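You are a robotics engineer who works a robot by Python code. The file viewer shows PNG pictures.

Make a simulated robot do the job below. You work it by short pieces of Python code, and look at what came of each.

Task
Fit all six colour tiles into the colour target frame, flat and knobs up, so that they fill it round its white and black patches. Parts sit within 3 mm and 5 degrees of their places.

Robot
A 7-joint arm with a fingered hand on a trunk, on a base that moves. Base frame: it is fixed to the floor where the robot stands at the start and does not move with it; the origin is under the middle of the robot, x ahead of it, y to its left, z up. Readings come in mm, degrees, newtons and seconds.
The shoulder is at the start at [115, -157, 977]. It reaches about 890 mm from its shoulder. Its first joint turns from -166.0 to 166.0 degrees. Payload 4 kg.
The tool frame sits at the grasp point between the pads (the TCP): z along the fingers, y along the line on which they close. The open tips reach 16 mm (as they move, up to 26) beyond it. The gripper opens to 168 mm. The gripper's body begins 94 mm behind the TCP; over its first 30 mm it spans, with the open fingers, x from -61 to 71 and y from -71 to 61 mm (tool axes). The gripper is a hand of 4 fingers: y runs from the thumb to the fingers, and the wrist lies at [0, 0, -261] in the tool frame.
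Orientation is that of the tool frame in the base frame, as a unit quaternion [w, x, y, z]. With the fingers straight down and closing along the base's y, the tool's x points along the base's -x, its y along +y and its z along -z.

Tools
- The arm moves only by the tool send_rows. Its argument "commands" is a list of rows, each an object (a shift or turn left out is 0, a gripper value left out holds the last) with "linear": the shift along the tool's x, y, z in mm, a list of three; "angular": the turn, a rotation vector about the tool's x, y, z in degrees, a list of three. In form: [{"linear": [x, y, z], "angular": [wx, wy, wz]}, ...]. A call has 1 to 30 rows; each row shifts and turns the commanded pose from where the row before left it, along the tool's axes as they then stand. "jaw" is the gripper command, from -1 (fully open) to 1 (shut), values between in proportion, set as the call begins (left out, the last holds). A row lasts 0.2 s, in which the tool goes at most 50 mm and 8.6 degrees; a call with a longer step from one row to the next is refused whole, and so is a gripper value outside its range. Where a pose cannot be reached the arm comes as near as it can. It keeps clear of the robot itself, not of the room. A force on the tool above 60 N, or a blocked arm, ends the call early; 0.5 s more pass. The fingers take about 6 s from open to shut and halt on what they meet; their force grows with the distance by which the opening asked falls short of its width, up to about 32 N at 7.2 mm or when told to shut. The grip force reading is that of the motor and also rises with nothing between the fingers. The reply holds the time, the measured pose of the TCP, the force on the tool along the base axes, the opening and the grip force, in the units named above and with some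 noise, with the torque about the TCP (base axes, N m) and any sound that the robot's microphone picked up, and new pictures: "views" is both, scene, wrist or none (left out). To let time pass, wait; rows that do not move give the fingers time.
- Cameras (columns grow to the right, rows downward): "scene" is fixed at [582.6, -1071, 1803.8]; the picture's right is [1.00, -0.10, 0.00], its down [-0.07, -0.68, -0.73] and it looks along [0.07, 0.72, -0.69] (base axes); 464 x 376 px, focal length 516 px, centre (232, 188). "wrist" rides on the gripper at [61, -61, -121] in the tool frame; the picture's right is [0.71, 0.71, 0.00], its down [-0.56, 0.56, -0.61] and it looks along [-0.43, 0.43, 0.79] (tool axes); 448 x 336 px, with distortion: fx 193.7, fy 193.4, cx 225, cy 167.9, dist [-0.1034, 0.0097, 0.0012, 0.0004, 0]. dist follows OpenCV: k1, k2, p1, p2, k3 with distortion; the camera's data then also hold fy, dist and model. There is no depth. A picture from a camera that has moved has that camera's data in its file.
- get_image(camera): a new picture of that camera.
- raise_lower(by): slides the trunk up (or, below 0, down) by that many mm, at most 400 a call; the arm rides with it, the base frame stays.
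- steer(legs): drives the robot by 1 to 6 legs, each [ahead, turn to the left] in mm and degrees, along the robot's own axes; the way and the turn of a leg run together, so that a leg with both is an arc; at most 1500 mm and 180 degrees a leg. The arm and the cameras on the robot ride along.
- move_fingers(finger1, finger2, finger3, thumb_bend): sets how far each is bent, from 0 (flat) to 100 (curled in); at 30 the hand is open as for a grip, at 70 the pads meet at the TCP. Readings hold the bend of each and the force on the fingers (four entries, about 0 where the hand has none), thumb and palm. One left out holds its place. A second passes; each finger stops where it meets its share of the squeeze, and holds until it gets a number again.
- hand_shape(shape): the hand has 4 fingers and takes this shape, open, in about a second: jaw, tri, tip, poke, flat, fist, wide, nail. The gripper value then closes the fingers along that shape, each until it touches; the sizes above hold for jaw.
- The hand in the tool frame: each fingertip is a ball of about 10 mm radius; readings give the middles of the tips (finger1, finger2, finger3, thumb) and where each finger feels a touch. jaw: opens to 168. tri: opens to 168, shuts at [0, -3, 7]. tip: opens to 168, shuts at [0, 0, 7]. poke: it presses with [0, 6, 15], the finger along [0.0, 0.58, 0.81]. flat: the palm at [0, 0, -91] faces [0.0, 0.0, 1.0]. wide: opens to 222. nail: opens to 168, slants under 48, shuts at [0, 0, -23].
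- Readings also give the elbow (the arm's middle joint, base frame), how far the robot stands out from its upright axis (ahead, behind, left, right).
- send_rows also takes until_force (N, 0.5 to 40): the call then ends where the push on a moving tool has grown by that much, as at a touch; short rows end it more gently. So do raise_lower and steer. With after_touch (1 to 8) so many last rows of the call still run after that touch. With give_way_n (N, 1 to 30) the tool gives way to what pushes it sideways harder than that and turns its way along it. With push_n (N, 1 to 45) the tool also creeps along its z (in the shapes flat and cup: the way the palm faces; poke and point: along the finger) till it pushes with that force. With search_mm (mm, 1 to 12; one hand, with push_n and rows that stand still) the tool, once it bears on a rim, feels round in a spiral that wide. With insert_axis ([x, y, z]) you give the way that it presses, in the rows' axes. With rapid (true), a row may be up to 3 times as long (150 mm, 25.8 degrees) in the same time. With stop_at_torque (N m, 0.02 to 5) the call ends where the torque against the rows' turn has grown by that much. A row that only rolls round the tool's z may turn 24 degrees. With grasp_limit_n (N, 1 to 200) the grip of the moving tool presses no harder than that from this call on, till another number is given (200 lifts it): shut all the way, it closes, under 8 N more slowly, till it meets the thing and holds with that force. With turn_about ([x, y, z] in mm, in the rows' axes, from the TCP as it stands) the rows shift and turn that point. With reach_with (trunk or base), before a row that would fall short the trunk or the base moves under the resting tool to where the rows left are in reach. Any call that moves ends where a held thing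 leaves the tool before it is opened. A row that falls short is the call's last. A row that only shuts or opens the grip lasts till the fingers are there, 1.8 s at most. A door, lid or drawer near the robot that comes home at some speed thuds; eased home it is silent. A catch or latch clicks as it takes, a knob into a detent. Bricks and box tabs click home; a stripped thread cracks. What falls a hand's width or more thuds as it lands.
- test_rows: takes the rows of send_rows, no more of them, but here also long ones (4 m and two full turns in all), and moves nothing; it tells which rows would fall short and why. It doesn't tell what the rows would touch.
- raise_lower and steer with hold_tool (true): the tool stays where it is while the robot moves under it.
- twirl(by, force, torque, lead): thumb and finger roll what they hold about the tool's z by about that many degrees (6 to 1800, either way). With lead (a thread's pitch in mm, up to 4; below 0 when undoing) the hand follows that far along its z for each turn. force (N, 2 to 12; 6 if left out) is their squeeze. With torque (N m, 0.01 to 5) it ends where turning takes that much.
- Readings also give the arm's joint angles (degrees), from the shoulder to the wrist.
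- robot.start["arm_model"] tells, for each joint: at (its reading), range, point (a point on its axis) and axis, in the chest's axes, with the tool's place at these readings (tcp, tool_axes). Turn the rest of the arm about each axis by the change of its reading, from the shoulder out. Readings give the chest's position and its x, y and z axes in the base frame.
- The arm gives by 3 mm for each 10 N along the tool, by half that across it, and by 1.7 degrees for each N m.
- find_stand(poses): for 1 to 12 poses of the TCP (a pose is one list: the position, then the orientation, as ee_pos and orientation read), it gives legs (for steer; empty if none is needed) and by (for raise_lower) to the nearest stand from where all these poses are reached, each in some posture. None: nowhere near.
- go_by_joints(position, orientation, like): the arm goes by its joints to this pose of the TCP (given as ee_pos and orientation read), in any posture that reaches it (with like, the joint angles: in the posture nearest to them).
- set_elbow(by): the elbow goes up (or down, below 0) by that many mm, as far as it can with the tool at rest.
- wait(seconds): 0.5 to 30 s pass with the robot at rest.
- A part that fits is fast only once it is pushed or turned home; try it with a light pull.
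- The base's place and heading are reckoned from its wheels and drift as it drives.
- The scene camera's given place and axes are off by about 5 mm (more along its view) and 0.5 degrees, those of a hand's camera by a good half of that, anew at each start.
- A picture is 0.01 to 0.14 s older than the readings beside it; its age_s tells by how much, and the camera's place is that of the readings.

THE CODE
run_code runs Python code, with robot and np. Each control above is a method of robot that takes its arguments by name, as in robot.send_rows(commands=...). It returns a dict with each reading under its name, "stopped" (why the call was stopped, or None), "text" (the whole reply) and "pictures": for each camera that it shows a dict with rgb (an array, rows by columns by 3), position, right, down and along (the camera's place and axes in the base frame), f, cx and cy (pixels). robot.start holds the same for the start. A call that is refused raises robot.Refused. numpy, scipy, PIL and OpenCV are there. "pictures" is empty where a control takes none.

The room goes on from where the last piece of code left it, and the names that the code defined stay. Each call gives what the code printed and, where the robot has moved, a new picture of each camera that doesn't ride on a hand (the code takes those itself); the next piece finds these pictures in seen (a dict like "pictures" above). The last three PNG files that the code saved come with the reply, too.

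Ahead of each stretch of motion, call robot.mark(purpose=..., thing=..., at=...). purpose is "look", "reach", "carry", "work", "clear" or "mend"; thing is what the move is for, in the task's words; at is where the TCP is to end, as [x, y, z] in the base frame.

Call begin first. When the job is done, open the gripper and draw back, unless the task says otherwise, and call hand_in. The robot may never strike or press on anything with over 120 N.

Request:
begin()

```text
The code runs in /workdir/runs/start0.
t: 0.0
ee_pos: [363.0, -264.9, 1129.0]
orientation: [0.0, -0.001, 1.0, 0.0]
ft_force: [0.0, -0.4, 0.1]
torque: [-0.02, 0.0, 0.03]
finger_gap: 167.8
grip_force: 0.1
shape: jaw
bend: [30.0, 30.0, 30.0, 30.0]
finger forces: [0.0, 0.0, 0.0, 0.0, 0.0, 0.1]
fingertips: [[92.6, 0.6, 7.3], [0.1, 92.5, 6.9], [-93.5, -0.1, 7.1], [0.1, -93.1, 7.2]]
joint angles: [70.8, -47.2, -9.9, 93.3, 0.0, 96.6, -113.5]
elbow: [106.7, -152.8, 1321.0]
trunk travel left (down, up): [-540.0, 50.0]
robot x, y, heading: [1.1, 1.2, -0.1]
stands out: [468.0, 255.0, 267.0, 370.0]
chest position: [-0.3, -0.0, 1055.7]
chest axes: [[1.0, 0.0, 0.0], [0.0, 1.0, 0.0001], [0.0, -0.0001, 1.0]]
at 0 s; pictures: scene
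```

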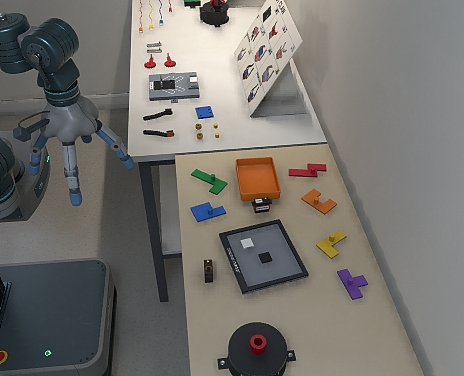

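```python
import numpy as np, cv2
from PIL import Image
s=robot.start
for k,v in s.items():
    if k not in('pictures','text'): print(k,v)
for c,p in s['pictures'].items():
    print(c,{k:(v if k!='rgb' else v.shape) for k,v in p.items()})
im=s['pictures']['scene']['rgb']
Image.fromarray(im[130:330,170:400]).resize((230*5,200*5),Image.BICUBIC).save('a.png')
r=robot.get_image(camera='wrist')
print(r.keys())
p=r['pictures']['wrist']
print({k:(v if k!='rgb' else v.shape) for k,v in p.items()})
Image.fromarray(p['rgb']).resize((896,672),Image.BICUBIC).save('w.png')
```

```text
stopped None
t 0.0
ee_pos [363.0, -264.9, 1129.0]
orientation [0.0, -0.001, 1.0, 0.0]
ft_force [0.0, -0.4, 0.1]
torque [-0.02, 0.0, 0.03]
finger_gap 167.8
grip_force 0.1
shape jaw
bend [30.0, 30.0, 30.0, 30.0]
finger forces [0.0, 0.0, 0.0, 0.0, 0.0, 0.1]
fingertips [[92.6, 0.6, 7.3], [0.1, 92.5, 6.9], [-93.5, -0.1, 7.1], [0.1, -93.1, 7.2]]
joint angles [70.8, -47.2, -9.9, 93.3, 0.0, 96.6, -113.5]
elbow [106.7, -152.8, 1321.0]
trunk travel left (down, up) [-540.0, 50.0]
robot x, y, heading [1.1, 1.2, -0.1]
stands out [468.0, 255.0, 267.0, 370.0]
chest position [-0.3, -0.0, 1055.7]
chest axes [[1.0, 0.0, 0.0], [0.0, 1.0, 0.0001], [0.0, -0.0001, 1.0]]
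arm_model {'at': [70.77, -47.2, -9.87, 93.3, -0.03, 96.57, -113.55], 'range': [[-164.0, 164.0], [-135.0, 135.0], [-84.0, 118.0], [2.0, 147.0], [-84.0, 84.0], [-115.0, 115.0], [-172.0, 172.0]], 'point': [[60.0, 0.0, -159.7], [114.7, -156.7, -79.7], [114.7, -156.7, 0.1], [106.0, -152.9, 264.6], [294.8, -235.2, 324.5], [363.0, -265.0, 333.1], [363.0, -265.0, 263.1]], 'axis': [[0.0, -0.0001, -1.0], [0.0, -0.0001, -1.0], [0.3999, 0.9166, -0.0001], [0.3999, 0.9166, -0.0001], [0.1048, -0.0458, -0.9934], [0.3994, 0.9168, -0.0001], [0.0, -0.0001, -1.0]], 'slides': [False, False, False, False, False, False, False], 'tcp': [363.0, -265.0, 72.3], 'tool_axes': [[-1.0, 0.0, 0.0], [0.0, 1.0, -0.0001], [0.0, -0.0001, -1.0]]}
scene {'position': array([  582.6, -1071. ,  1803.8]), 'right': array([ 0.9954, -0.0961,  0.    ]), 'down': array([-0.0661, -0.6847, -0.7258]), 'along': array([ 0.0697,  0.7224, -0.6879]), 'f': 516.5, 'cx': 232.0, 'cy': 188.0, 'age_s': 0.04, 'rgb': (376, 464, 3)}
wrist {'position': array([ 301.1, -326.4, 1250.1]), 'right': array([-7.088e-01,  7.054e-01, -5.000e-04]), 'down': array([0.5565, 0.5597, 0.614 ]), 'along': array([ 0.4334,  0.4349, -0.7893]), 'f': 193.7, 'cx': 225.0, 'cy': 167.9, 'fy': 193.4, 'dist': array([-0.1034,  0.0097,  0.0012,  0.0004,  0.    ]), 'model': 'radial', 'age_s': 0.036, 'rgb': (336, 448, 3)}
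dict_keys(['stopped', 'text', 'taken', 'pictures'])
{'position': array([ 301.1, -326.4, 1250.1]), 'right': array([-7.088e-01,  7.054e-01, -5.000e-04]), 'down': array([0.5565, 0.5597, 0.614 ]), 'along': array([ 0.4334,  0.4349, -0.7893]), 'f': 193.7, 'cx': 225.0, 'cy': 167.9, 'fy': 193.4, 'dist': array([-0.1034,  0.0097,  0.0012,  0.0004,  0.    ]), 'model': 'radial', 'age_s': 0.036, 'rgb': (336, 448, 3)}
at 0 s; pictures: a.png, w.png
```

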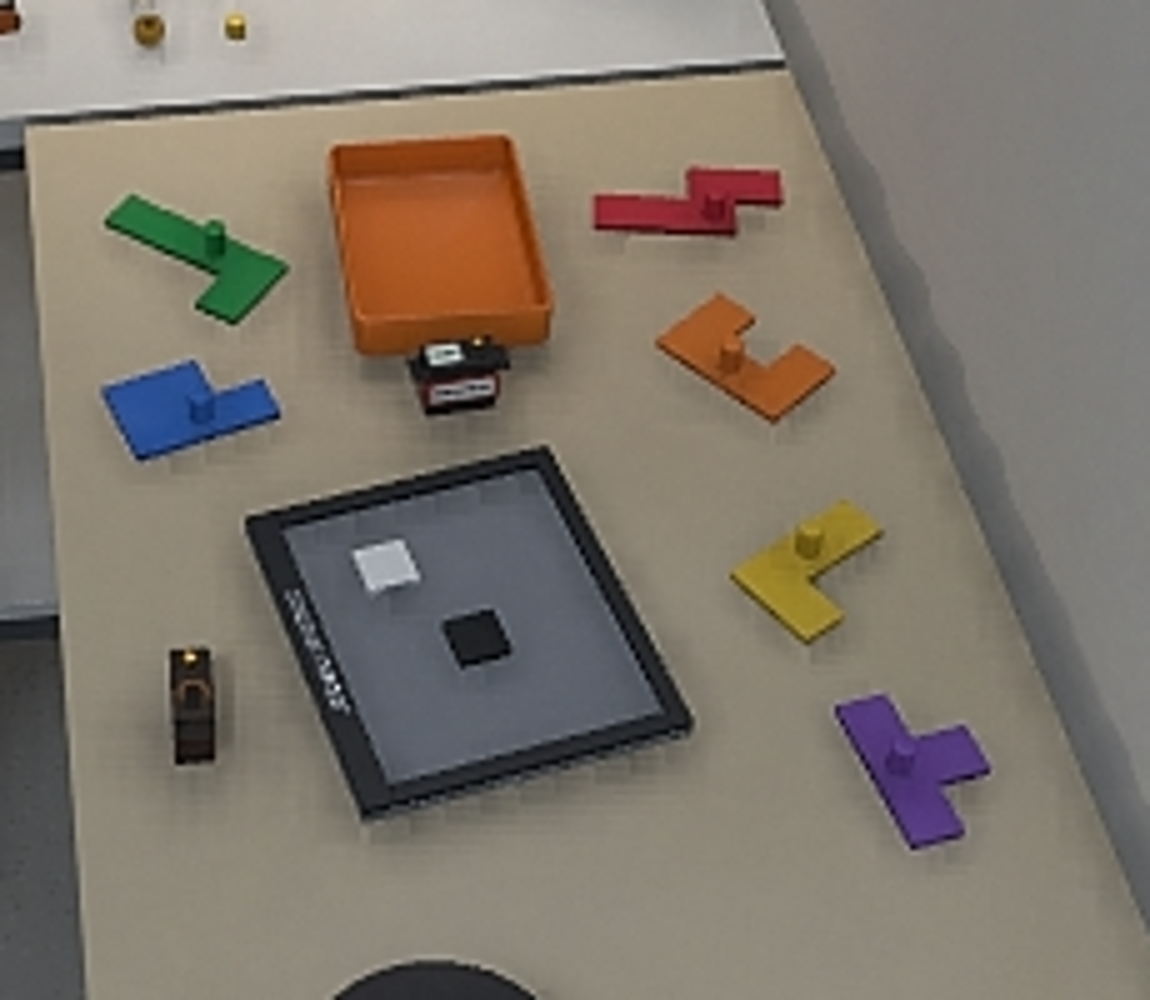

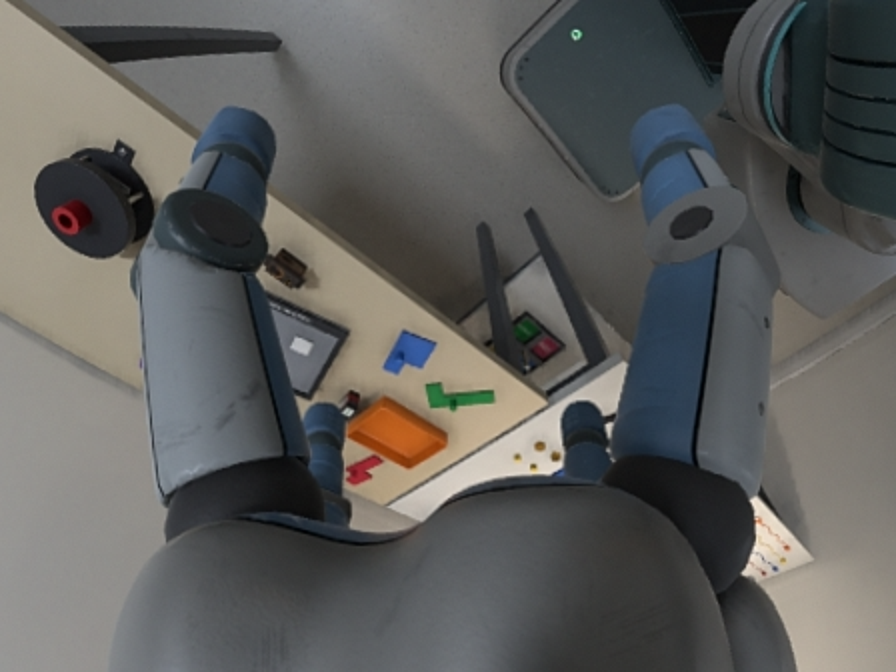

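```python
from scipy.spatial.transform import Rotation as Rot
from scipy.optimize import least_squares
def snap(cam,n=8):
    ps=[robot.get_image(camera=cam)['pictures'][cam] for _ in range(n)]
    p=dict(ps[-1]); p['rgb']=np.mean([q['rgb'].astype(float) for q in ps],0)
    for k in('position','right','down','along'): p[k]=np.mean([q[k] for q in ps],0)
    p['all']=[q['rgb'] for q in ps]
    return p
def Kof(p): return np.array([[p['f'],0,p['cx']],[0,p.get('fy',p['f']),p['cy']],[0,0,1.]]), np.array(p.get('dist',np.zeros(5)),float)
def Rc(p):
    M=np.array([p['right'],p['down'],p['along']]).T
    u,_,vt=np.linalg.svd(M); return u@vt
def ray(p,uv):
    K,d=Kof(p); uv=np.atleast_2d(np.array(uv,float))
    n=cv2.undistortPointsIter(uv.reshape(-1,1,2),K,d,None,None,(3,100,1e-9)).reshape(-1,2)
    r=np.c_[n,np.ones(len(n))]@Rc(p).T
    return r/np.linalg.norm(r,axis=1,keepdims=True)
def onz(p,uv,z):
    r=ray(p,uv); t=(z-p['position'][2])/r[:,2]; return p['position']+r*t[:,None]
def proj(p,X):
    K,d=Kof(p); X=np.atleast_2d(np.array(X,float)); c=(X-p['position'])@Rc(p)
    x=c[:,0]/c[:,2]; y=c[:,1]/c[:,2]; r2=x*x+y*y
    k=1+d[0]*r2+d[1]*r2**2+d[4]*r2**3
    xd=x*k+2*d[2]*x*y+d[3]*(r2+2*x*x); yd=y*k+d[2]*(r2+2*y*y)+2*d[3]*x*y
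    return np.c_[K[0,0]*xd+K[0,2],K[1,1]*yd+K[1,2]]
def tri(obs):
    A=np.zeros((3,3));b=np.zeros(3)
    for p,uv in obs:
        r=ray(p,uv)[0];M=np.eye(3)-np.outer(r,r);A+=M;b+=M@p['position']
    X=np.linalg.solve(A,b); return X,[np.round(proj(p,X)[0]-uv,1) for p,uv in obs]
def save(a,name,s=1):
    im=Image.fromarray(np.clip(a,0,255).astype(np.uint8))
    if s!=1: im=im.resize((int(im.width*s),int(im.height*s)),Image.BICUBIC)
    im.save(name)
def ortho(p,z,x0,x1,y0,y1,res=0.5):
    xs=np.arange(x0,x1,res); ys=np.arange(y1,y0,-res)
    X,Y=np.meshgrid(xs,ys); uv=proj(p,np.c_[X.ravel(),Y.ravel(),np.full(X.size,z)]).astype(np.float32)
    return cv2.remap(p['rgb'].astype(np.float32),uv[:,0].reshape(X.shape),uv[:,1].reshape(X.shape),cv2.INTER_CUBIC)
S0=snap('scene',16); W0=snap('wrist',16)
print(np.std(np.array(S0['all'],float),0).mean(),np.std(np.array(W0['all'],float),0).mean())
sc=lambda x,y:np.array([170+(x+.5)/5-.5,130+(y+.5)/5-.5]); wc=lambda x,y:np.array([(x+.5)/2-.5,(y+.5)/2-.5])
for a,b in [((25,127),(548,402)),((787,70),(386,505)),((245,520),(350,331)),((103,388),(437,342)),((138,457),(404,330)),((106,218),(493,391))]:
    print(tri([(S0,sc(*a)),(W0,wc(*b))]))
save(S0['rgb'],'a.png',2.5)
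save(W0['rgb'][110:270,110:290],'w.png',6)
```

```text
0.7615994308184377 3.9924544236666692
(array([525.69886294, 130.96890324, 810.26410319]), [array([-0. ,  0.2]), array([0.1, 0.2])])
(array([999.70653747, 162.79850057, 798.01964157]), [array([ 0. , -1.2]), array([-0.3, -0.8])])
(array([ 633.48443211, -194.93294469,  814.26778859]), [array([ 0.3, -0.5]), array([-0. , -0.5])])
(array([564.25874736, -90.24485255, 809.34667796]), [array([ 0. , -0.1]), array([-0. , -0.1])])
(array([ 581.42368729, -139.37922037,  807.78860937]), [array([ 0.3, -0.6]), array([-0.1, -0.7])])
(array([571.02468898,  41.45810428, 813.78026661]), [array([-0.,  0.]), array([0., 0.])])
at 0 s; pictures: a.png, w.png
```

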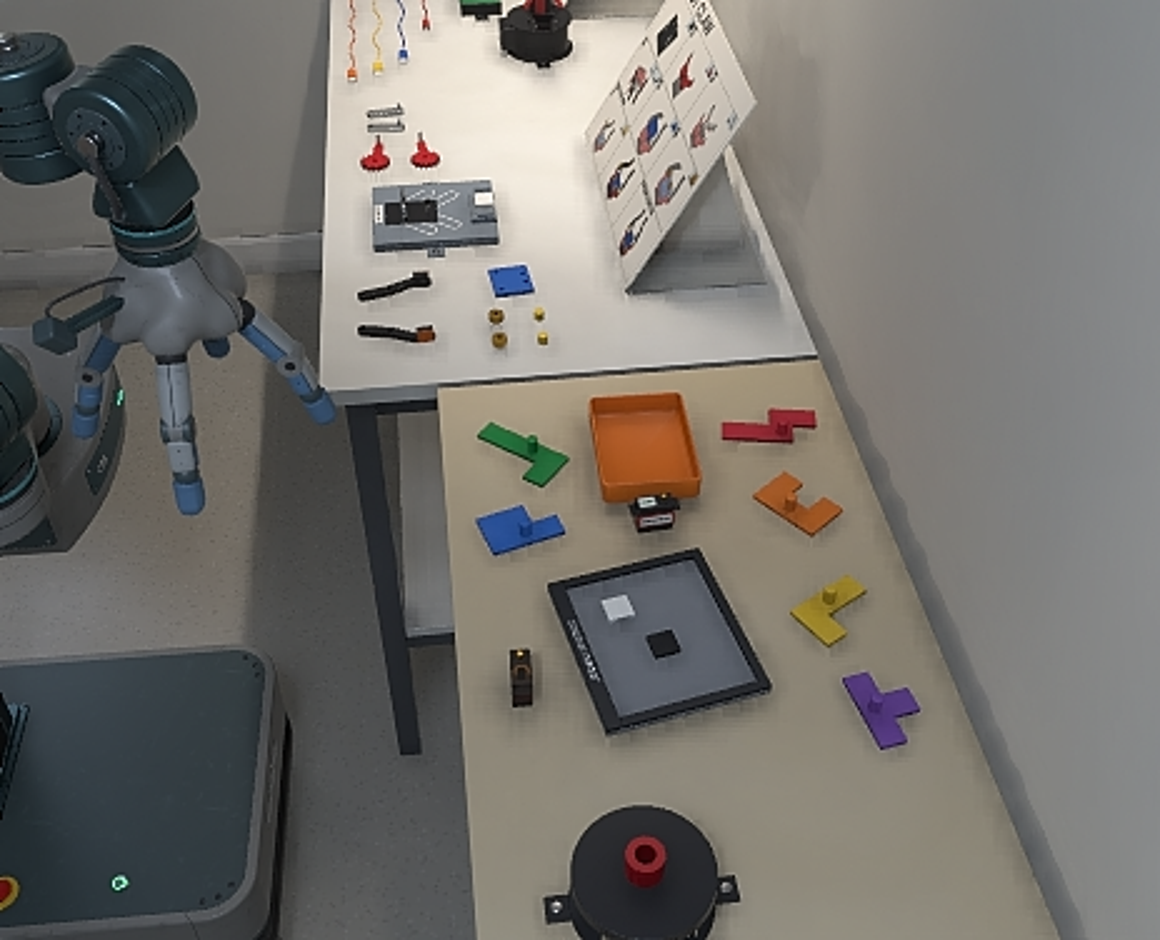

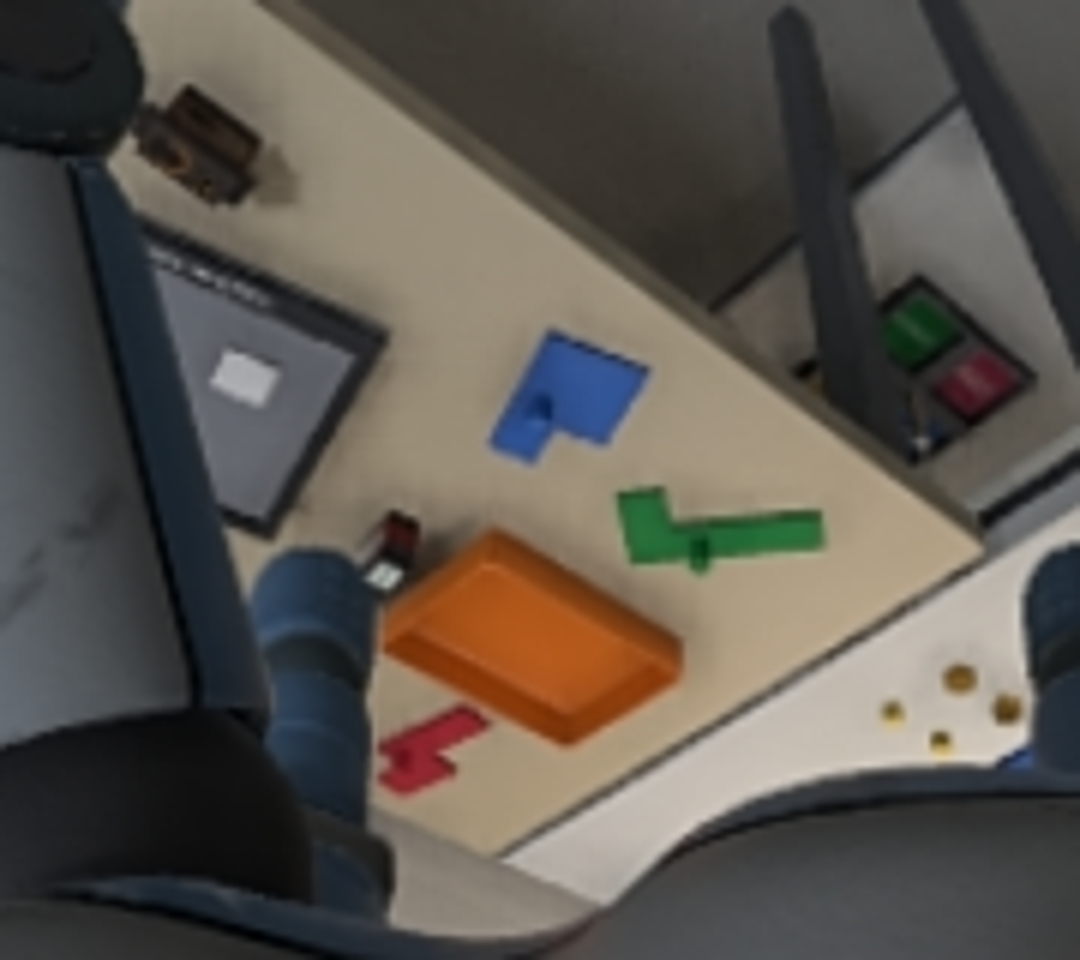

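```python
o=ortho(S0,810,520,1020,-450,120,0.5)
save(o,'a.png')
```

```text
at 0 s; pictures: a.png
```

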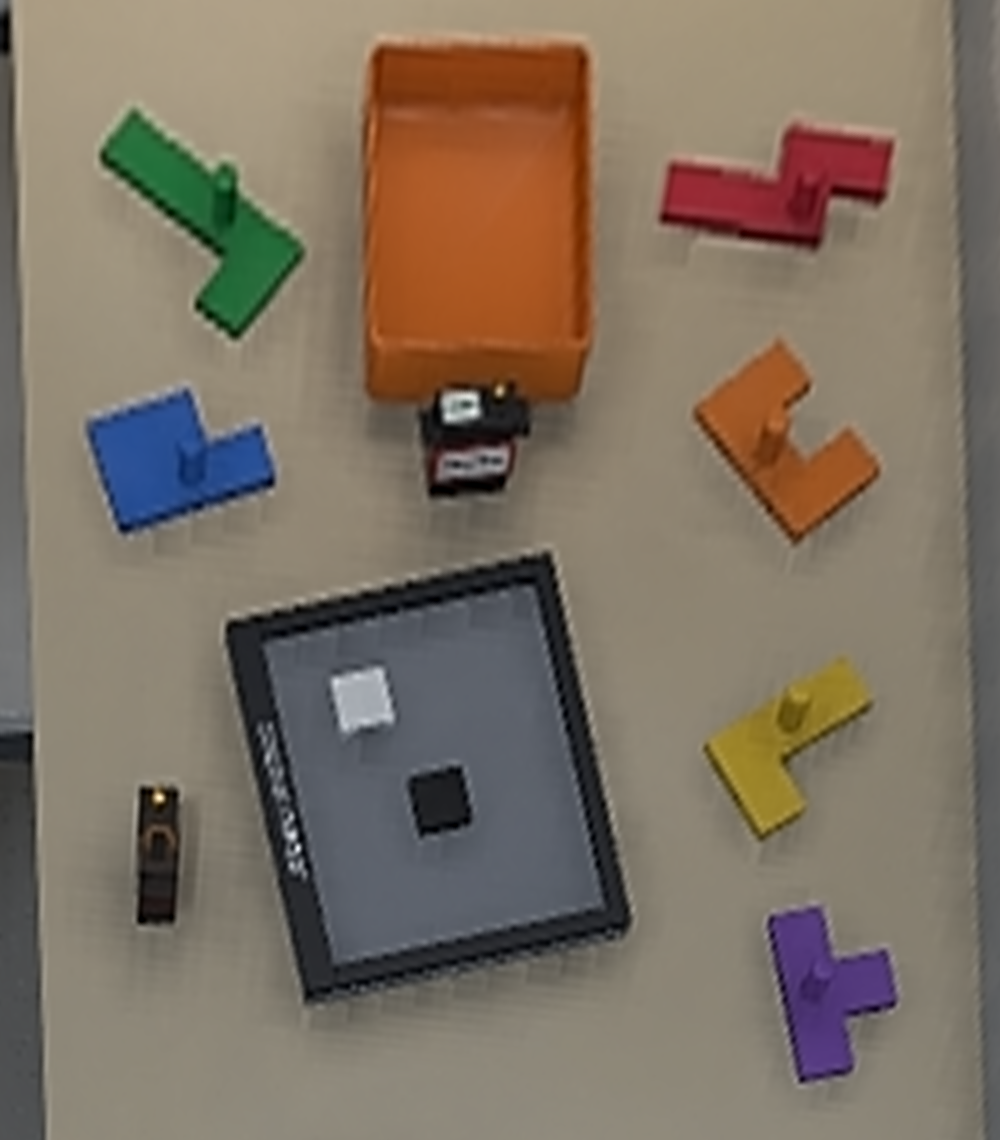

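```python
# cells relative to the knob cell
T={'green':[(-2,0),(-1,0),(0,0),(1,0),(1,-1)],
'blue':[(-1,0),(0,0),(1,0),(-1,1),(0,1)],
'red':[(-2,0),(-1,0),(0,0),(0,1),(1,1)],
'orange':[(-1,0),(0,0),(1,0),(-1,1),(1,1)],
'yellow':[(-1,0),(0,0),(1,0),(-1,-1)],
'purple':[(0,-1),(0,0),(0,1),(1,0)]}
o2=lambda x,y:np.array([520+x*.5,120-y*.5])
P0={'green':[*o2(222,218),-40],'blue':[*o2(190,474),18],'red':[*o2(800,208),-8],'orange':[*o2(768,455),-50],'yellow':[*o2(790,722),32],'purple':[*o2(813,990),12]}
F0=[*o2(433,773),12.6]
free={(i,j) for i in range(5) for j in range(6)}-{(1,4),(2,2)}
def rc(c,k):
    for _ in range(k%4): c=(-c[1],c[0])
    return c
sols=[]
def solve(free,left,cur):
    if not left: sols.append(dict(cur));return
    t=min(free)
    for n in left:
        for k in range(4):
            cs=[rc(c,k) for c in T[n]]; m=min(cs); o=(t[0]-m[0],t[1]-m[1])
            cs={(c[0]+o[0],c[1]+o[1]) for c in cs}
            if cs<=free: solve(free-cs,[x for x in left if x!=n],cur+[(n,(o,k,cs))])
solve(free,list(T),[])
for s_ in sols:
    for j in range(5,-1,-1): print(' '.join(next((n[0] for n in s_ if (i,j) in s_[n][2]),'#') for i in range(5)))
    print({n:(v[0],v[1],round((F0[2]+90*v[1]-P0[n][2]+180)%360-180)) for n,v in s_.items()})
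print(P0,F0)
def Rtool(yaw): return Rot.from_euler('z',yaw,degrees=True)*Rot.from_quat([0,1,0,0])
def qof(R): q=R.as_quat(); return [float(q[3]),float(q[0]),float(q[1]),float(q[2])]
def Rof(q): return Rot.from_quat([q[1],q[2],q[3],q[0]])
r=robot.find_stand(poses=[[float(v[0]),float(v[1]),830]+qof(Rtool(0)) for v in P0.values()]+[[float(v[0]),float(v[1]),920]+qof(Rtool(0)) for v in P0.values()])
print(r['text'])
```

```text
r g g g g
r # b b g
r r b b b
y r # o o
y p p p o
y y p o o
{'yellow': ((0, 1), 1, 71), 'red': ((0, 3), 3, -69), 'purple': ((2, 1), 3, -89), 'green': ((3, 5), 0, 53), 'blue': ((3, 3), 0, -5), 'orange': ((4, 1), 1, 153)}
{'green': [np.float64(631.0), np.float64(11.0), -40], 'blue': [np.float64(615.0), np.float64(-117.0), 18], 'red': [np.float64(920.0), np.float64(16.0), -8], 'orange': [np.float64(904.0), np.float64(-107.5), -50], 'yellow': [np.float64(915.0), np.float64(-241.0), 32], 'purple': [np.float64(926.5), np.float64(-375.0), 12]} [np.float64(736.5), np.float64(-266.5), 12.6]
legs: [[0.0, -26.6], [335.4, 0.0], [0.0, 41.6]]
by: 0.0
at 0 s; pictures: scene
```

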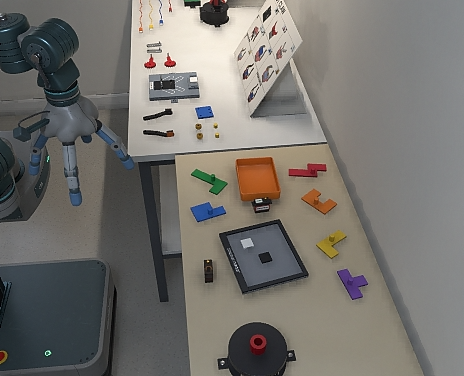

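```python
SOL=sols[0]
print('leg feet',onz(W0,[wc(484,224),wc(530,210),wc(278,42)],0).round())
print('scene leg',onz(S0,[(410/2.5,753/2.5)],0).round())
print('base led',tri([(S0,np.array([120/2.5,883/2.5])),(W0,wc(576,34))]))
for z in (250,300):
    print(z,onz(S0,np.array([(275,660),(262,900),(240,650),(100,660),(100,930)])/2.5,z).round())
print(onz(S0,np.array([(292,720),(280,930)])/2.5,50).round())
print('table edge',onz(S0,np.array([(440,388),(476,935),(820,362),(1055,935)])/2.5,806).round())
print('round thing',tri([(S0,np.array([646/2.5,853/2.5])),(W0,wc(66,219))]))
save(W0['rgb'],'w.png',2.5)
```

```text
leg feet [[ 570.  102.    0.]
 [ 428.  172.    0.]
 [ 602. -691.    0.]]
scene leg [[421. 175.   0.]]
base led (array([  77.93339568, -173.65440286,  269.64183955]), [array([ 1.8, -0.4]), array([ 0.9, -1.2])])
250 [[ 240.  189.  250.]
 [ 253. -205.  250.]
 [ 186.  213.  250.]
 [ -24.  214.  250.]
 [  51. -227.  250.]]
300 [[ 251.  148.  300.]
 [ 263. -233.  300.]
 [ 198.  172.  300.]
 [  -4.  173.  300.]
 [  68. -254.  300.]]
[[ 233.  223.   50.]
 [ 240. -143.   50.]]
table edge [[ 530.  136.  806.]
 [ 547. -563.  806.]
 [ 997.  141.  806.]
 [1016. -608.  806.]]
round thing (array([ 688.96490249, -539.11789804,  874.65821055]), [array([ 1. , -1.3]), array([-0.1, -1.5])])
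at 0 s; pictures: w.png
```

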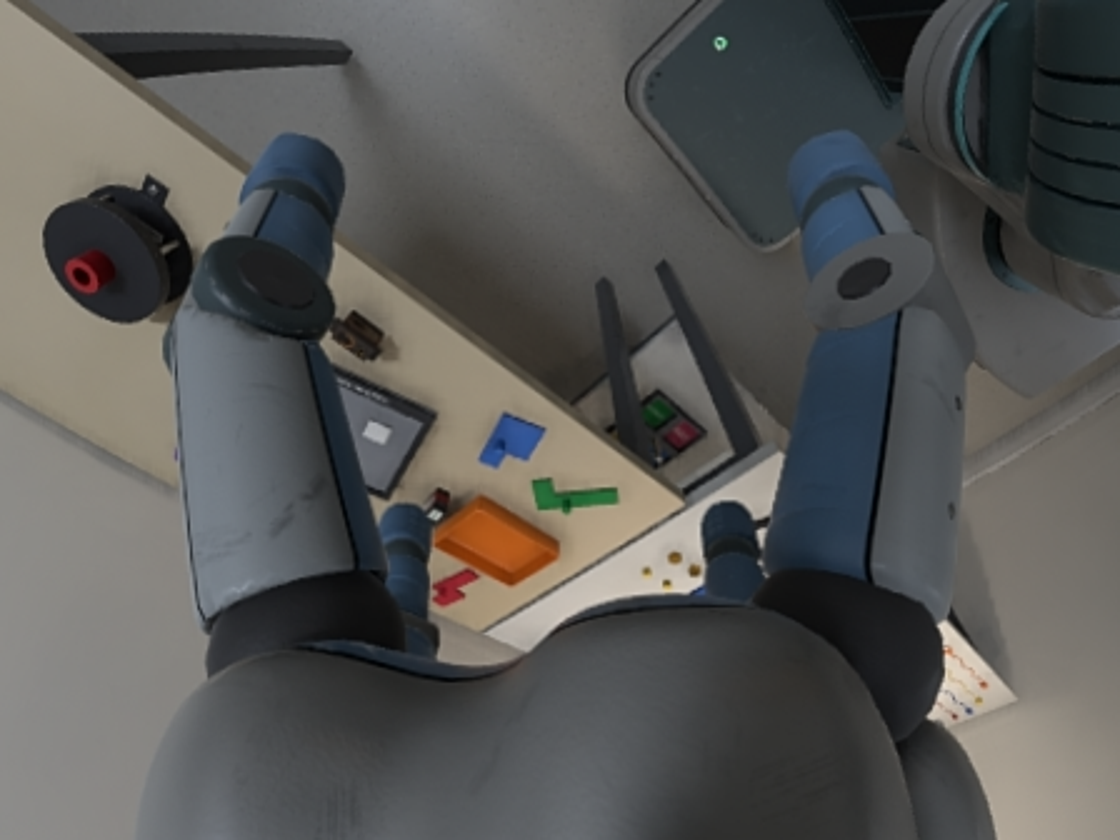

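```python
print(tri([(S0,np.array([68,548])/2.5),(W0,np.array([1030,397])/2.5)]))
print(tri([(S0,np.array([112,478])/2.5),(W0,np.array([890,340])/2.5)]))
for z in (750,800,850): print(z,onz(S0,np.array([(68,548),(112,478),(127,400),(110,350),(30,328)])/2.5,z).round().tolist())
AM=robot.start['arm_model']
def fk(q):
    R=np.eye(3);t=np.zeros(3)
    for i in range(7):
        a=np.array(AM['axis'][i]);a/=np.linalg.norm(a);p=np.array(AM['point'][i])
        Ri=Rot.from_rotvec(a*np.radians(q[i]-AM['at'][i])).as_matrix()
        t=t+R@(p-Ri@p);R=R@Ri
    return R@np.array(AM['tcp'])+t,R@np.array(AM['tool_axes']).T
def ik(pos,yaw,base,q0):
    Rb=Rot.from_euler('z',base[2],degrees=True).as_matrix()
    pt=Rb.T@(np.array(pos)-[base[0],base[1],1055.7]);Rt=Rb.T@Rtool(yaw).as_matrix()
    lo,hi=np.array(AM['range']).T
    def f(q):
        p,R=fk(q);return np.r_[p-pt,200*Rot.from_matrix(R@Rt.T).as_rotvec(),0.01*(q-q0),0.05*q[4]]
    r=least_squares(f,q0,bounds=(lo,hi));return r.x,np.linalg.norm(r.fun[:6])
for base in [(270,-190,-35),(270,-215,0)]:
    print(base)
    for n,v in list(P0.items())+[('frame',F0)]:
        for z in (825,930):
            q,e=ik([v[0],v[1],z],0,base,np.array(AM['at']));print(n,z,q.round(),round(e,1))
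```

```text
(array([ 504.64369946, -933.1118244 , 1670.87277964]), [array([-48. , -11.1]), array([ 6.3, -1.4])])
(array([230.8339287 , -90.84977775, 948.68048159]), [array([  6.8, -14.3]), array([ -3.5, -22.3])])
750 [[109.0, -35.0, 750.0], [139.0, 75.0, 750.0], [134.0, 218.0, 750.0], [96.0, 323.0, 750.0], [-19.0, 382.0, 750.0]]
800 [[131.0, -84.0, 800.0], [160.0, 21.0, 800.0], [156.0, 157.0, 800.0], [119.0, 257.0, 800.0], [10.0, 313.0, 800.0]]
850 [[154.0, -134.0, 850.0], [181.0, -34.0, 850.0], [177.0, 96.0, 850.0], [142.0, 191.0, 850.0], [38.0, 244.0, 850.0]]
(270, -190, -35)
green 825 [  21. -115.   38.   92.    0.   50.  -30.] 0.0
green 930 [  15. -111.   25.   90.    0.   65.  -30.] 0.0
blue 825 [  42. -123.   27.  110.    0.   43.  -44.] 0.0
blue 930 [  36. -118.   13.  108.    0.   60.  -42.] 0.0
red 825 [-21. -46.  59.  54.   0.  68. -58.] 0.0
red 930 [-26. -40.  50.  49.   0.  81. -59.] 0.0
orange 825 [ -1. -59.  51.  68.   0.  61. -65.] 0.0
orange 930 [ -5. -55.  41.  64.   0.  75. -66.] 0.0
yellow 825 [ 10. -57.  50.  70.  -0.  60. -78.] 0.0
yellow 930 [  6. -53.  40.  66.   0.  74. -79.] 0.0
purple 825 [ 15. -48.  53.  64.  -0.  63. -93.] 0.0
purple 930 [ 12. -43.  44.  59.  -0.  77. -93.] 0.0
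frame 825 [ 38. -90.  30. 106.  -0.  44. -72.] 0.0
frame 930 [ 32. -85.  15. 104.  -0.  61. -73.] 0.0
(270, -215, 0)
green 825 [  41. -103.   28.  109.   -0.   43.  -28.] 0.0
green 930 [ 34. -97.  13. 108.   0.  60. -27.] 0.0
blue 825 [  58. -109.   17.  126.   -0.   36.  -40.] 0.0
blue 930 [  50. -102.   -2.  125.   -0.   56.  -38.] 0.0
red 825 [ 12. -44.  53.  63.  -0.  63. -58.] 0.0
red 930 [  8. -39.  44.  58.   0.  77. -59.] 0.0
orange 825 [ 29. -53.  45.  79.  -0.  56. -66.] 0.0
orange 930 [ 26. -49.  35.  74.  -0.  71. -67.] 0.0
yellow 825 [ 40. -50.  44.  81.  -0.  55. -80.] 0.0
yellow 930 [ 37. -46.  34.  76.  -0.  70. -81.] 0.0
purple 825 [ 46. -41.  48.  73.  -0.  59. -95.] 0.0
purple 930 [ 43. -37.  39.  68.  -0.  74. -96.] 0.0
frame 825 [ 58. -73.  20. 121.  -0.  38. -74.] 0.0
frame 930 [ 52. -67.   4. 119.  -0.  57. -75.] 0.0
at 0 s; pictures: none, as the robot has not moved
```

```python
robot.mark(purpose='reach',thing='colour tiles',at=[546,-536,1129])
r=robot.steer(legs=[[0,-38],[245,0],[80,23]])
print(r['text'])
last=r
W1=snap('wrist',16); save(W1['rgb'],'w.png',2.5)
print({k:W1[k] for k in('position','right','down','along')})
```

```text
t: 5.0
ee_pos: [549.7, -533.2, 1129.4]
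orientation: [0.0, 0.128, 0.992, 0.0]
ft_force: [-0.4, 0.0, -0.5]
torque: [-0.04, 0.01, 0.0]
finger_gap: 167.8
grip_force: 0.1
shape: jaw
bend: [30.0, 30.0, 30.0, 30.0]
finger forces: [0.0, 0.0, 0.1, 0.1, 0.1, 0.0]
fingertips: [[92.6, 0.6, 7.3], [0.1, 92.5, 6.9], [-93.5, -0.1, 7.1], [0.1, -93.1, 7.2]]
joint angles: [70.8, -47.2, -9.9, 93.3, 0.0, 96.5, -113.7]
elbow: [328.1, -357.4, 1321.2]
trunk travel left (down, up): [-540.0, 50.0]
robot x, y, heading: [267.7, -184.9, -14.8]
stands out: [468.0, 259.0, 267.0, 370.0]
chest position: [265.8, -184.2, 1056.6]
chest axes: [[0.9676, -0.2525, -0.0002], [0.2525, 0.9676, -0.0001], [0.0002, 0.0, 1.0]]
{'position': array([ 474.9, -577.1, 1249.5]), 'right': array([-0.5057,  0.8627,  0.    ]), 'down': array([0.6807, 0.3991, 0.6142]), 'along': array([ 0.5299,  0.3106, -0.7891])}
at 5 s; pictures: scene, w.png
```

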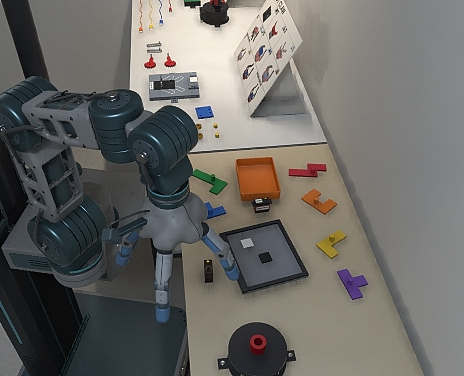

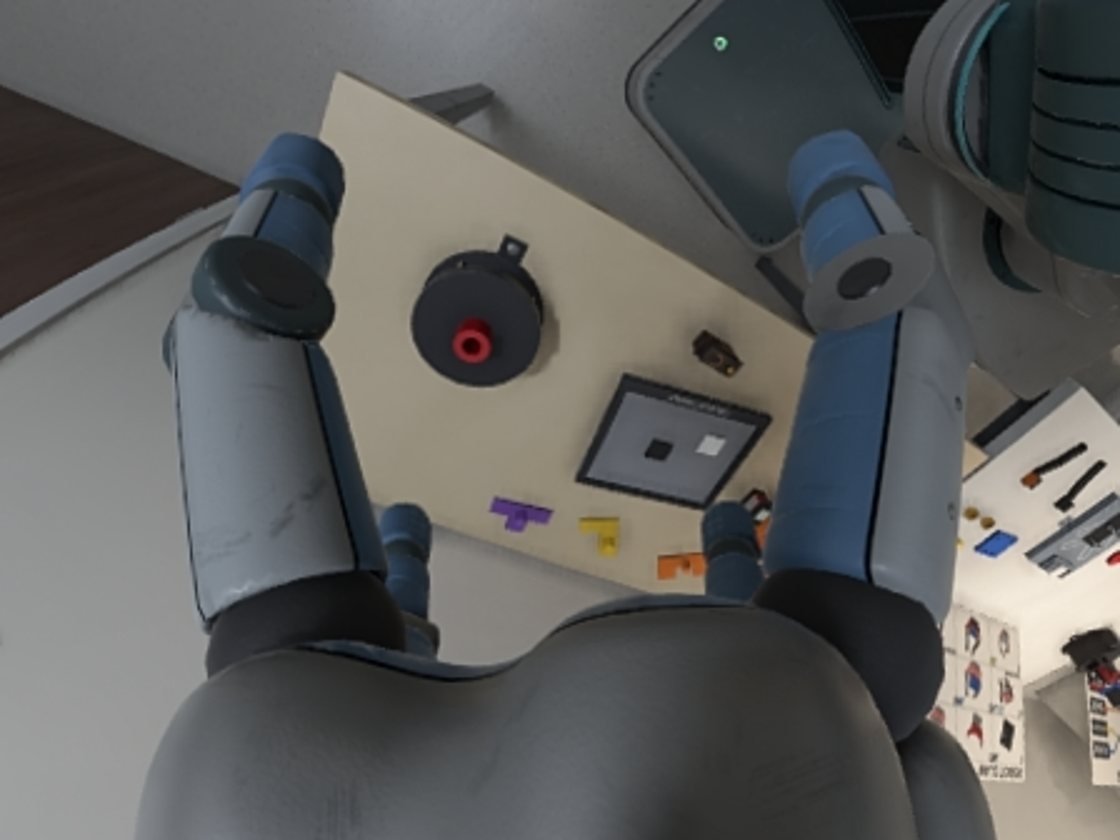

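```python
def pose(r=None):
    r=r or last
    return np.array(r['ee_pos'],float),Rof(r['orientation'])
def yawof(R): 
    return (R*Rtool(0).inv()).as_euler('zyx',degrees=True)[0]
def rows_from(ps,Rs):
    rows=[]
    for i in range(1,len(ps)):
        rows.append({'linear':[float(v) for v in Rs[i-1].inv().apply(ps[i]-ps[i-1])],'angular':[float(v) for v in np.degrees((Rs[i-1].inv()*Rs[i]).as_rotvec())]})
    return rows
def ease(n):
    w=np.ones(n)
    if n>=3: w[0]=w[-1]=.5
    if n>=6: w[0]=w[-1]=.35;w[1]=w[-2]=.75
    return np.r_[0,np.cumsum(w)/w.sum()]
def line(p1,yaw,step=35,astep=7,n=None):
    p0,R0=pose();p1=np.array(p1,float);R1=Rtool(yaw) if np.isscalar(yaw) else yaw
    rv=(R0.inv()*R1).as_rotvec()
    if n is None:
        n=1
        while np.diff(ease(n)).max()*max(np.linalg.norm(p1-p0)/step,np.degrees(np.linalg.norm(rv))/astep)>1:n+=1
    s=ease(n)
    return rows_from([p0+(p1-p0)*t for t in s],[R0*Rot.from_rotvec(rv*t) for t in s])
def brief(r):
    print({k:r.get(k) for k in('stopped','t','ee_pos','orientation','ft_force','torque','finger_gap','grip_force','finger forces','fingertips','joint angles','chest position')},'yaw',round(yawof(Rof(r['orientation'])),2))
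def send(rows,**k):
    global last
    last=robot.send_rows(commands=rows,**k);brief(last);return last
jawfor=lambda g:1-2*g/168
VIEWS={}
def look(name,n=12,s=2.5):
    p=snap('wrist',n);p['r']=last;VIEWS[name]=p;save(p['rgb'],'w.png',s);return p
W1['r']=last;VIEWS['w1']=W1
rows=line([712,-292,925],0,step=42)
print(robot.test_rows(commands=rows)['text'])
robot.mark(purpose='reach',thing='red colour tile',at=[920,16,825])
send(rows)
p=look('f1')
```

```text
every row is in reach
fingertips at the last pose, as now bent (base frame): [[618.0, -292.0, 917.0], [711.0, -199.0, 917.0], [804.0, -292.0, 917.0], [711.0, -385.0, 917.0]]
{'stopped': None, 't': 7.6, 'ee_pos': [710.2, -292.2, 925.9], 'orientation': [0.002, -0.002, 1.0, -0.001], 'ft_force': [0.2, -0.3, -0.2], 'torque': [-0.02, 0.0, 0.01], 'finger_gap': 167.8, 'grip_force': 0.1, 'finger forces': [0.1, 0.1, 0.0, 0.0, 0.1, 0.0], 'fingertips': [[92.6, 0.6, 7.3], [0.1, 92.5, 6.9], [-93.5, -0.1, 7.1], [0.1, -93.1, 7.2]], 'joint angles': [40.0, -63.2, 0.3, 124.2, 0.2, 55.3, -81.7], 'chest position': [265.5, -184.2, 1056.6]} yaw 0.23
at 8 s; pictures: scene, w.png
```

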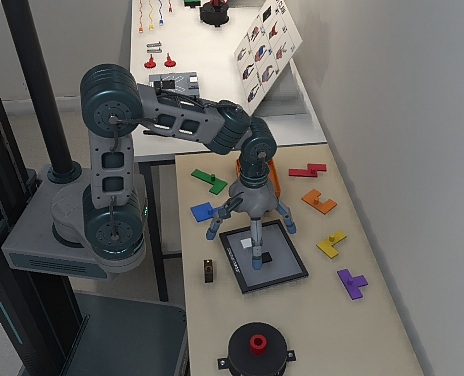

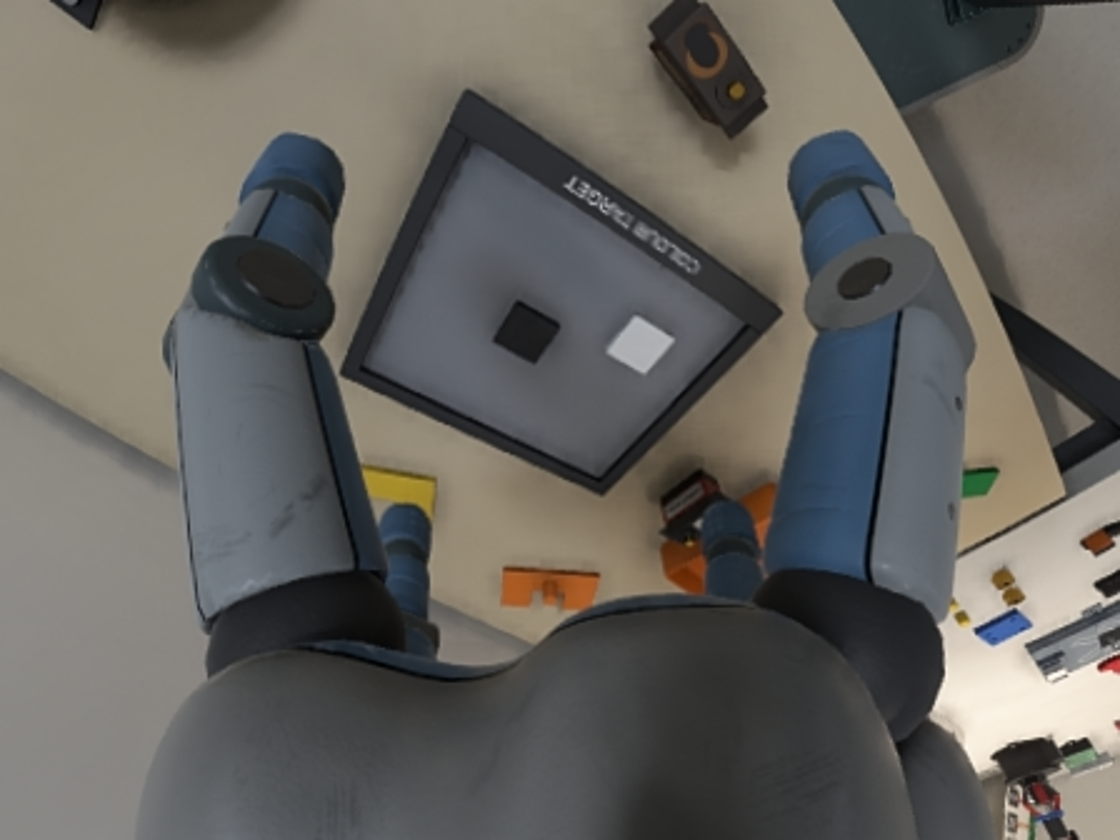

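```python
p=VIEWS['f1']
print({k:p[k] for k in('position','right','down','along')})
w25=lambda x,y:np.array([(x+.5)/2.5-.5,(y+.5)/2.5-.5])
for a,b in [((624,373),(467,89)),((772,417),(783,313)),((708,508),(603,495)),((576,481),(341,374)),((711,445),(641,345)),((658,450),(527,332)),((733,369),(737,92))]:
    print(tri([(W1,w25(*a)),(p,w25(*b))]))
g=lambda a:255*(np.clip(a,0,255)/255)**0.6
save(g(p['rgb'][25:210,125:325]),'w.png',6)
for q in (W1,p):
    P,R=pose(q['r']);print(R.inv().apply(q['position']-P),(R.inv().as_matrix()@Rc(q)).T)
print([robot.get_image(camera='wrist')['pictures']['wrist']['position'] for _ in range(4)])
```

```text
{'position': array([ 647.9, -352.9, 1046.3]), 'right': array([-0.7112,  0.703 , -0.0052]), 'down': array([0.5509, 0.5618, 0.6171]), 'along': array([ 0.4369,  0.436 , -0.7868])}
(array([ 684.77007147, -377.11091806,  802.33780409]), [array([ 0.1, -0. ]), array([-0.2,  0.1])])
(array([ 643.2238298 , -191.79818593,  806.98104113]), [array([0.7, 0.3]), array([-1.3, -0.8])])
(array([ 834.03697133, -117.58255178,  766.56222431]), [array([-0.3,  0.1]), array([ 0.6, -0.1])])
(array([ 849.5226194 , -338.84715715,  807.3804871 ]), [array([-0.1,  0.2]), array([ 0.3, -0.4])])
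(array([ 711.22455421, -230.69082369,  810.55801538]), [array([ 0.3, -0. ]), array([-0.6, -0.1])])
(array([ 753.28932137, -278.23126485,  804.79568084]), [array([ 0.3, -0.2]), array([-0.7,  0.3])])
(array([ 607.68245782, -302.87139932,  839.78153462]), [array([-0.3, -0. ]), array([0.8, 0.1])])
[  61.20655067  -61.44923234 -120.1       ] [[ 7.08145741e-01  7.06066292e-01  2.88369340e-05]
 [-5.57159244e-01  5.58825231e-01 -6.14237689e-01]
 [-4.33708642e-01  4.34953737e-01  7.89121068e-01]]
[  62.06092975  -60.69220547 -120.52732965] [[ 0.70833528  0.70587546  0.00098116]
 [-0.55558405  0.55837646 -0.61606988]
 [-0.43541647  0.43583891  0.78769089]]
[array([ 647.9, -352.9, 1046.3]), array([ 647.9, -352.9, 1046.3]), array([ 647.9, -352.9, 1046.3]), array([ 647.9, -352.9, 1046.3])]
at 8 s; pictures: w.png
```

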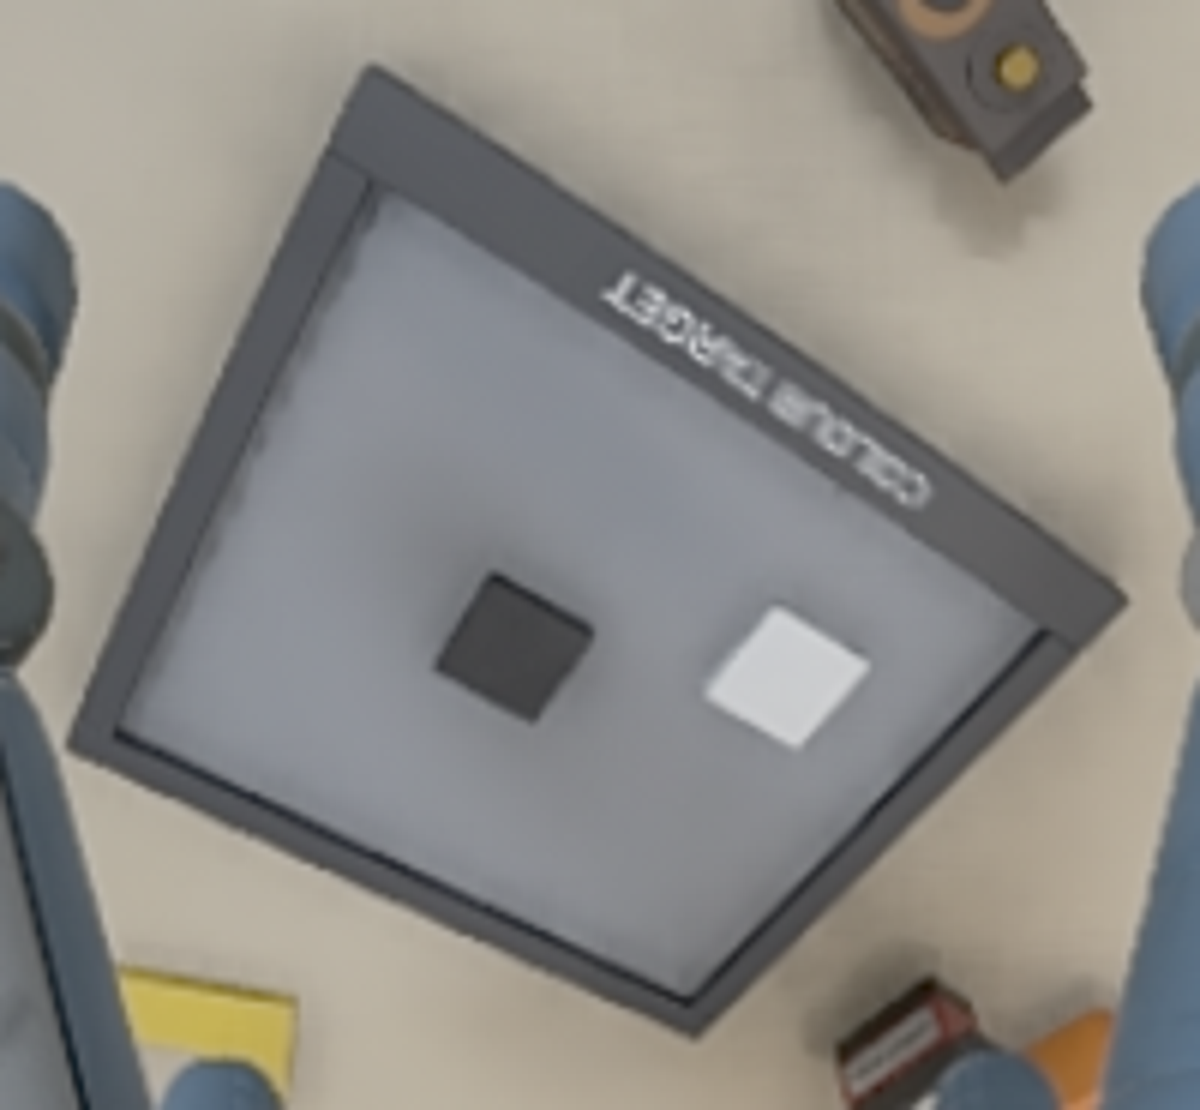

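```python
rows=line([925,14,885],15,step=26)
print(len(rows),robot.test_rows(commands=rows)['text'])
send(rows,jaw=jawfor(56))
p=look('red1')
```

```text
17 every row is in reach
fingertips at the last pose, as now bent (base frame): [[836.0, -10.0, 876.0], [902.0, 104.0, 876.0], [1016.0, 38.0, 876.0], [950.0, -76.0, 876.0]]
{'stopped': None, 't': 11.6, 'ee_pos': [926.4, 14.5, 883.2], 'orientation': [-0.002, -0.13, 0.992, 0.001], 'ft_force': [-0.5, -0.1, 0.0], 'torque': [-0.02, 0.03, 0.0], 'finger_gap': 54.8, 'grip_force': 0.0, 'finger forces': [0.0, 0.1, 0.1, 0.0, 0.1, 0.1], 'fingertips': [[37.7, -0.3, 7.6], [0.1, 36.9, 7.7], [-36.3, -0.8, 7.6], [0.4, -37.6, 7.3]], 'joint angles': [-5.2, -38.0, 48.2, 61.2, -0.6, 70.7, -75.7], 'chest position': [265.6, -184.1, 1056.6]} yaw 14.93
at 12 s; pictures: scene, w.png
```

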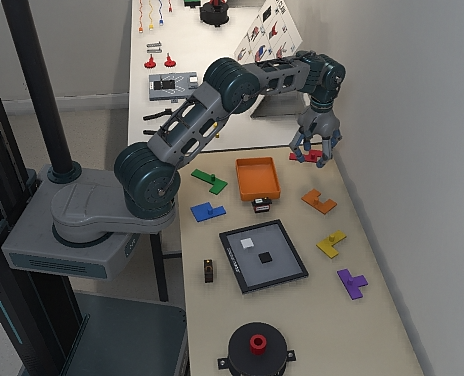

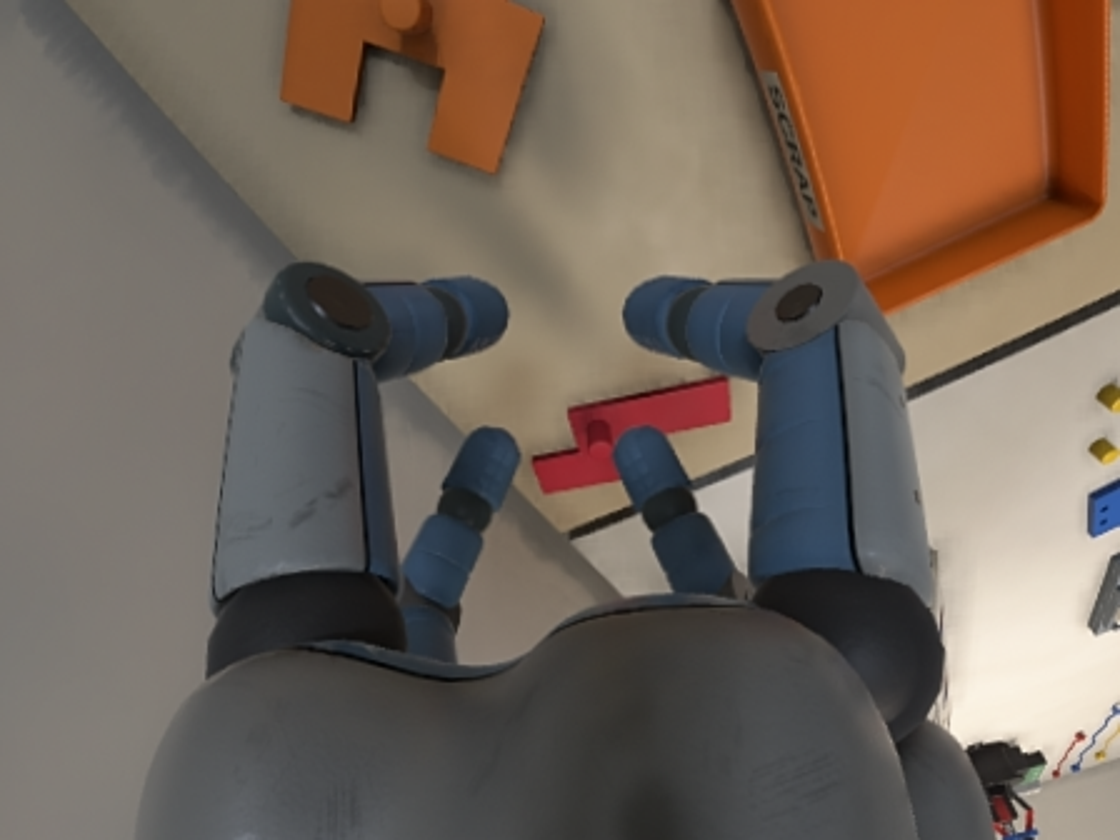

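```python
p=VIEWS['red1'];f1=VIEWS['f1']
print({k:p[k] for k in('position','right','down','along','age_s')})
print(last['text'])
print('red knob',onz(p,[w25(598,426)],805),'orange knob top',onz(p,[w25(404,12)],820))
print('orange corner',tri([(p,w25(544,17)),(f1,w25(599,573))]))
print('table corner',onz(p,[w25(568,540)],800),onz(f1,[w25(1066,497)],800))
print(proj(p,[last['ee_pos']])*2.5)
S1=snap('scene',6)
save(S1['rgb'][30:260,190:400],'a.png',5)
```

```text
{'position': array([ 883. ,  -60.7, 1004.1]), 'right': array([-0.8647,  0.5022,  0.0028]), 'down': array([0.3974, 0.6809, 0.6151]), 'along': array([ 0.3069,  0.5331, -0.7884]), 'age_s': 0.038}
t: 11.6
ee_pos: [926.4, 14.5, 883.2]
orientation: [-0.002, -0.13, 0.992, 0.001]
ft_force: [-0.5, -0.1, 0.0]
torque: [-0.02, 0.03, 0.0]
finger_gap: 54.8
grip_force: 0.0
shape: jaw
bend: [57.0, 57.0, 57.0, 57.0]
finger forces: [0.0, 0.1, 0.1, 0.0, 0.1, 0.1]
fingertips: [[37.7, -0.3, 7.6], [0.1, 36.9, 7.7], [-36.3, -0.8, 7.6], [0.4, -37.6, 7.3]]
joint angles: [-5.2, -38.0, 48.2, 61.2, -0.6, 70.7, -75.7]
elbow: [676.8, -122.3, 1205.0]
joints allow a turn about the tool's z of: [260.0, -100.0]
trunk travel left (down, up): [-540.0, 50.0]
robot x, y, heading: [267.5, -184.9, -14.8]
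stands out: [667.0, 258.0, 437.0, 267.0]
chest position: [265.6, -184.1, 1056.6]
chest axes: [[0.9677, -0.2521, 0.0], [0.2521, 0.9677, -0.0001], [0.0001, 0.0001, 1.0]]
red knob [[946.56259806  86.32058284 805.        ]] orange knob top [[916.67909267 -99.54574072 820.        ]]
orange corner (array([880.08677084, -76.62877397, 801.53040422]), [array([0.6, 0.1]), array([-0.2,  0. ])])
table corner [[1010.56939493  166.43036258  800.        ]] [[535.79421595 142.89056333 800.        ]]
[[562.13808874 400.52564375]]
at 12 s; pictures: a.png
```

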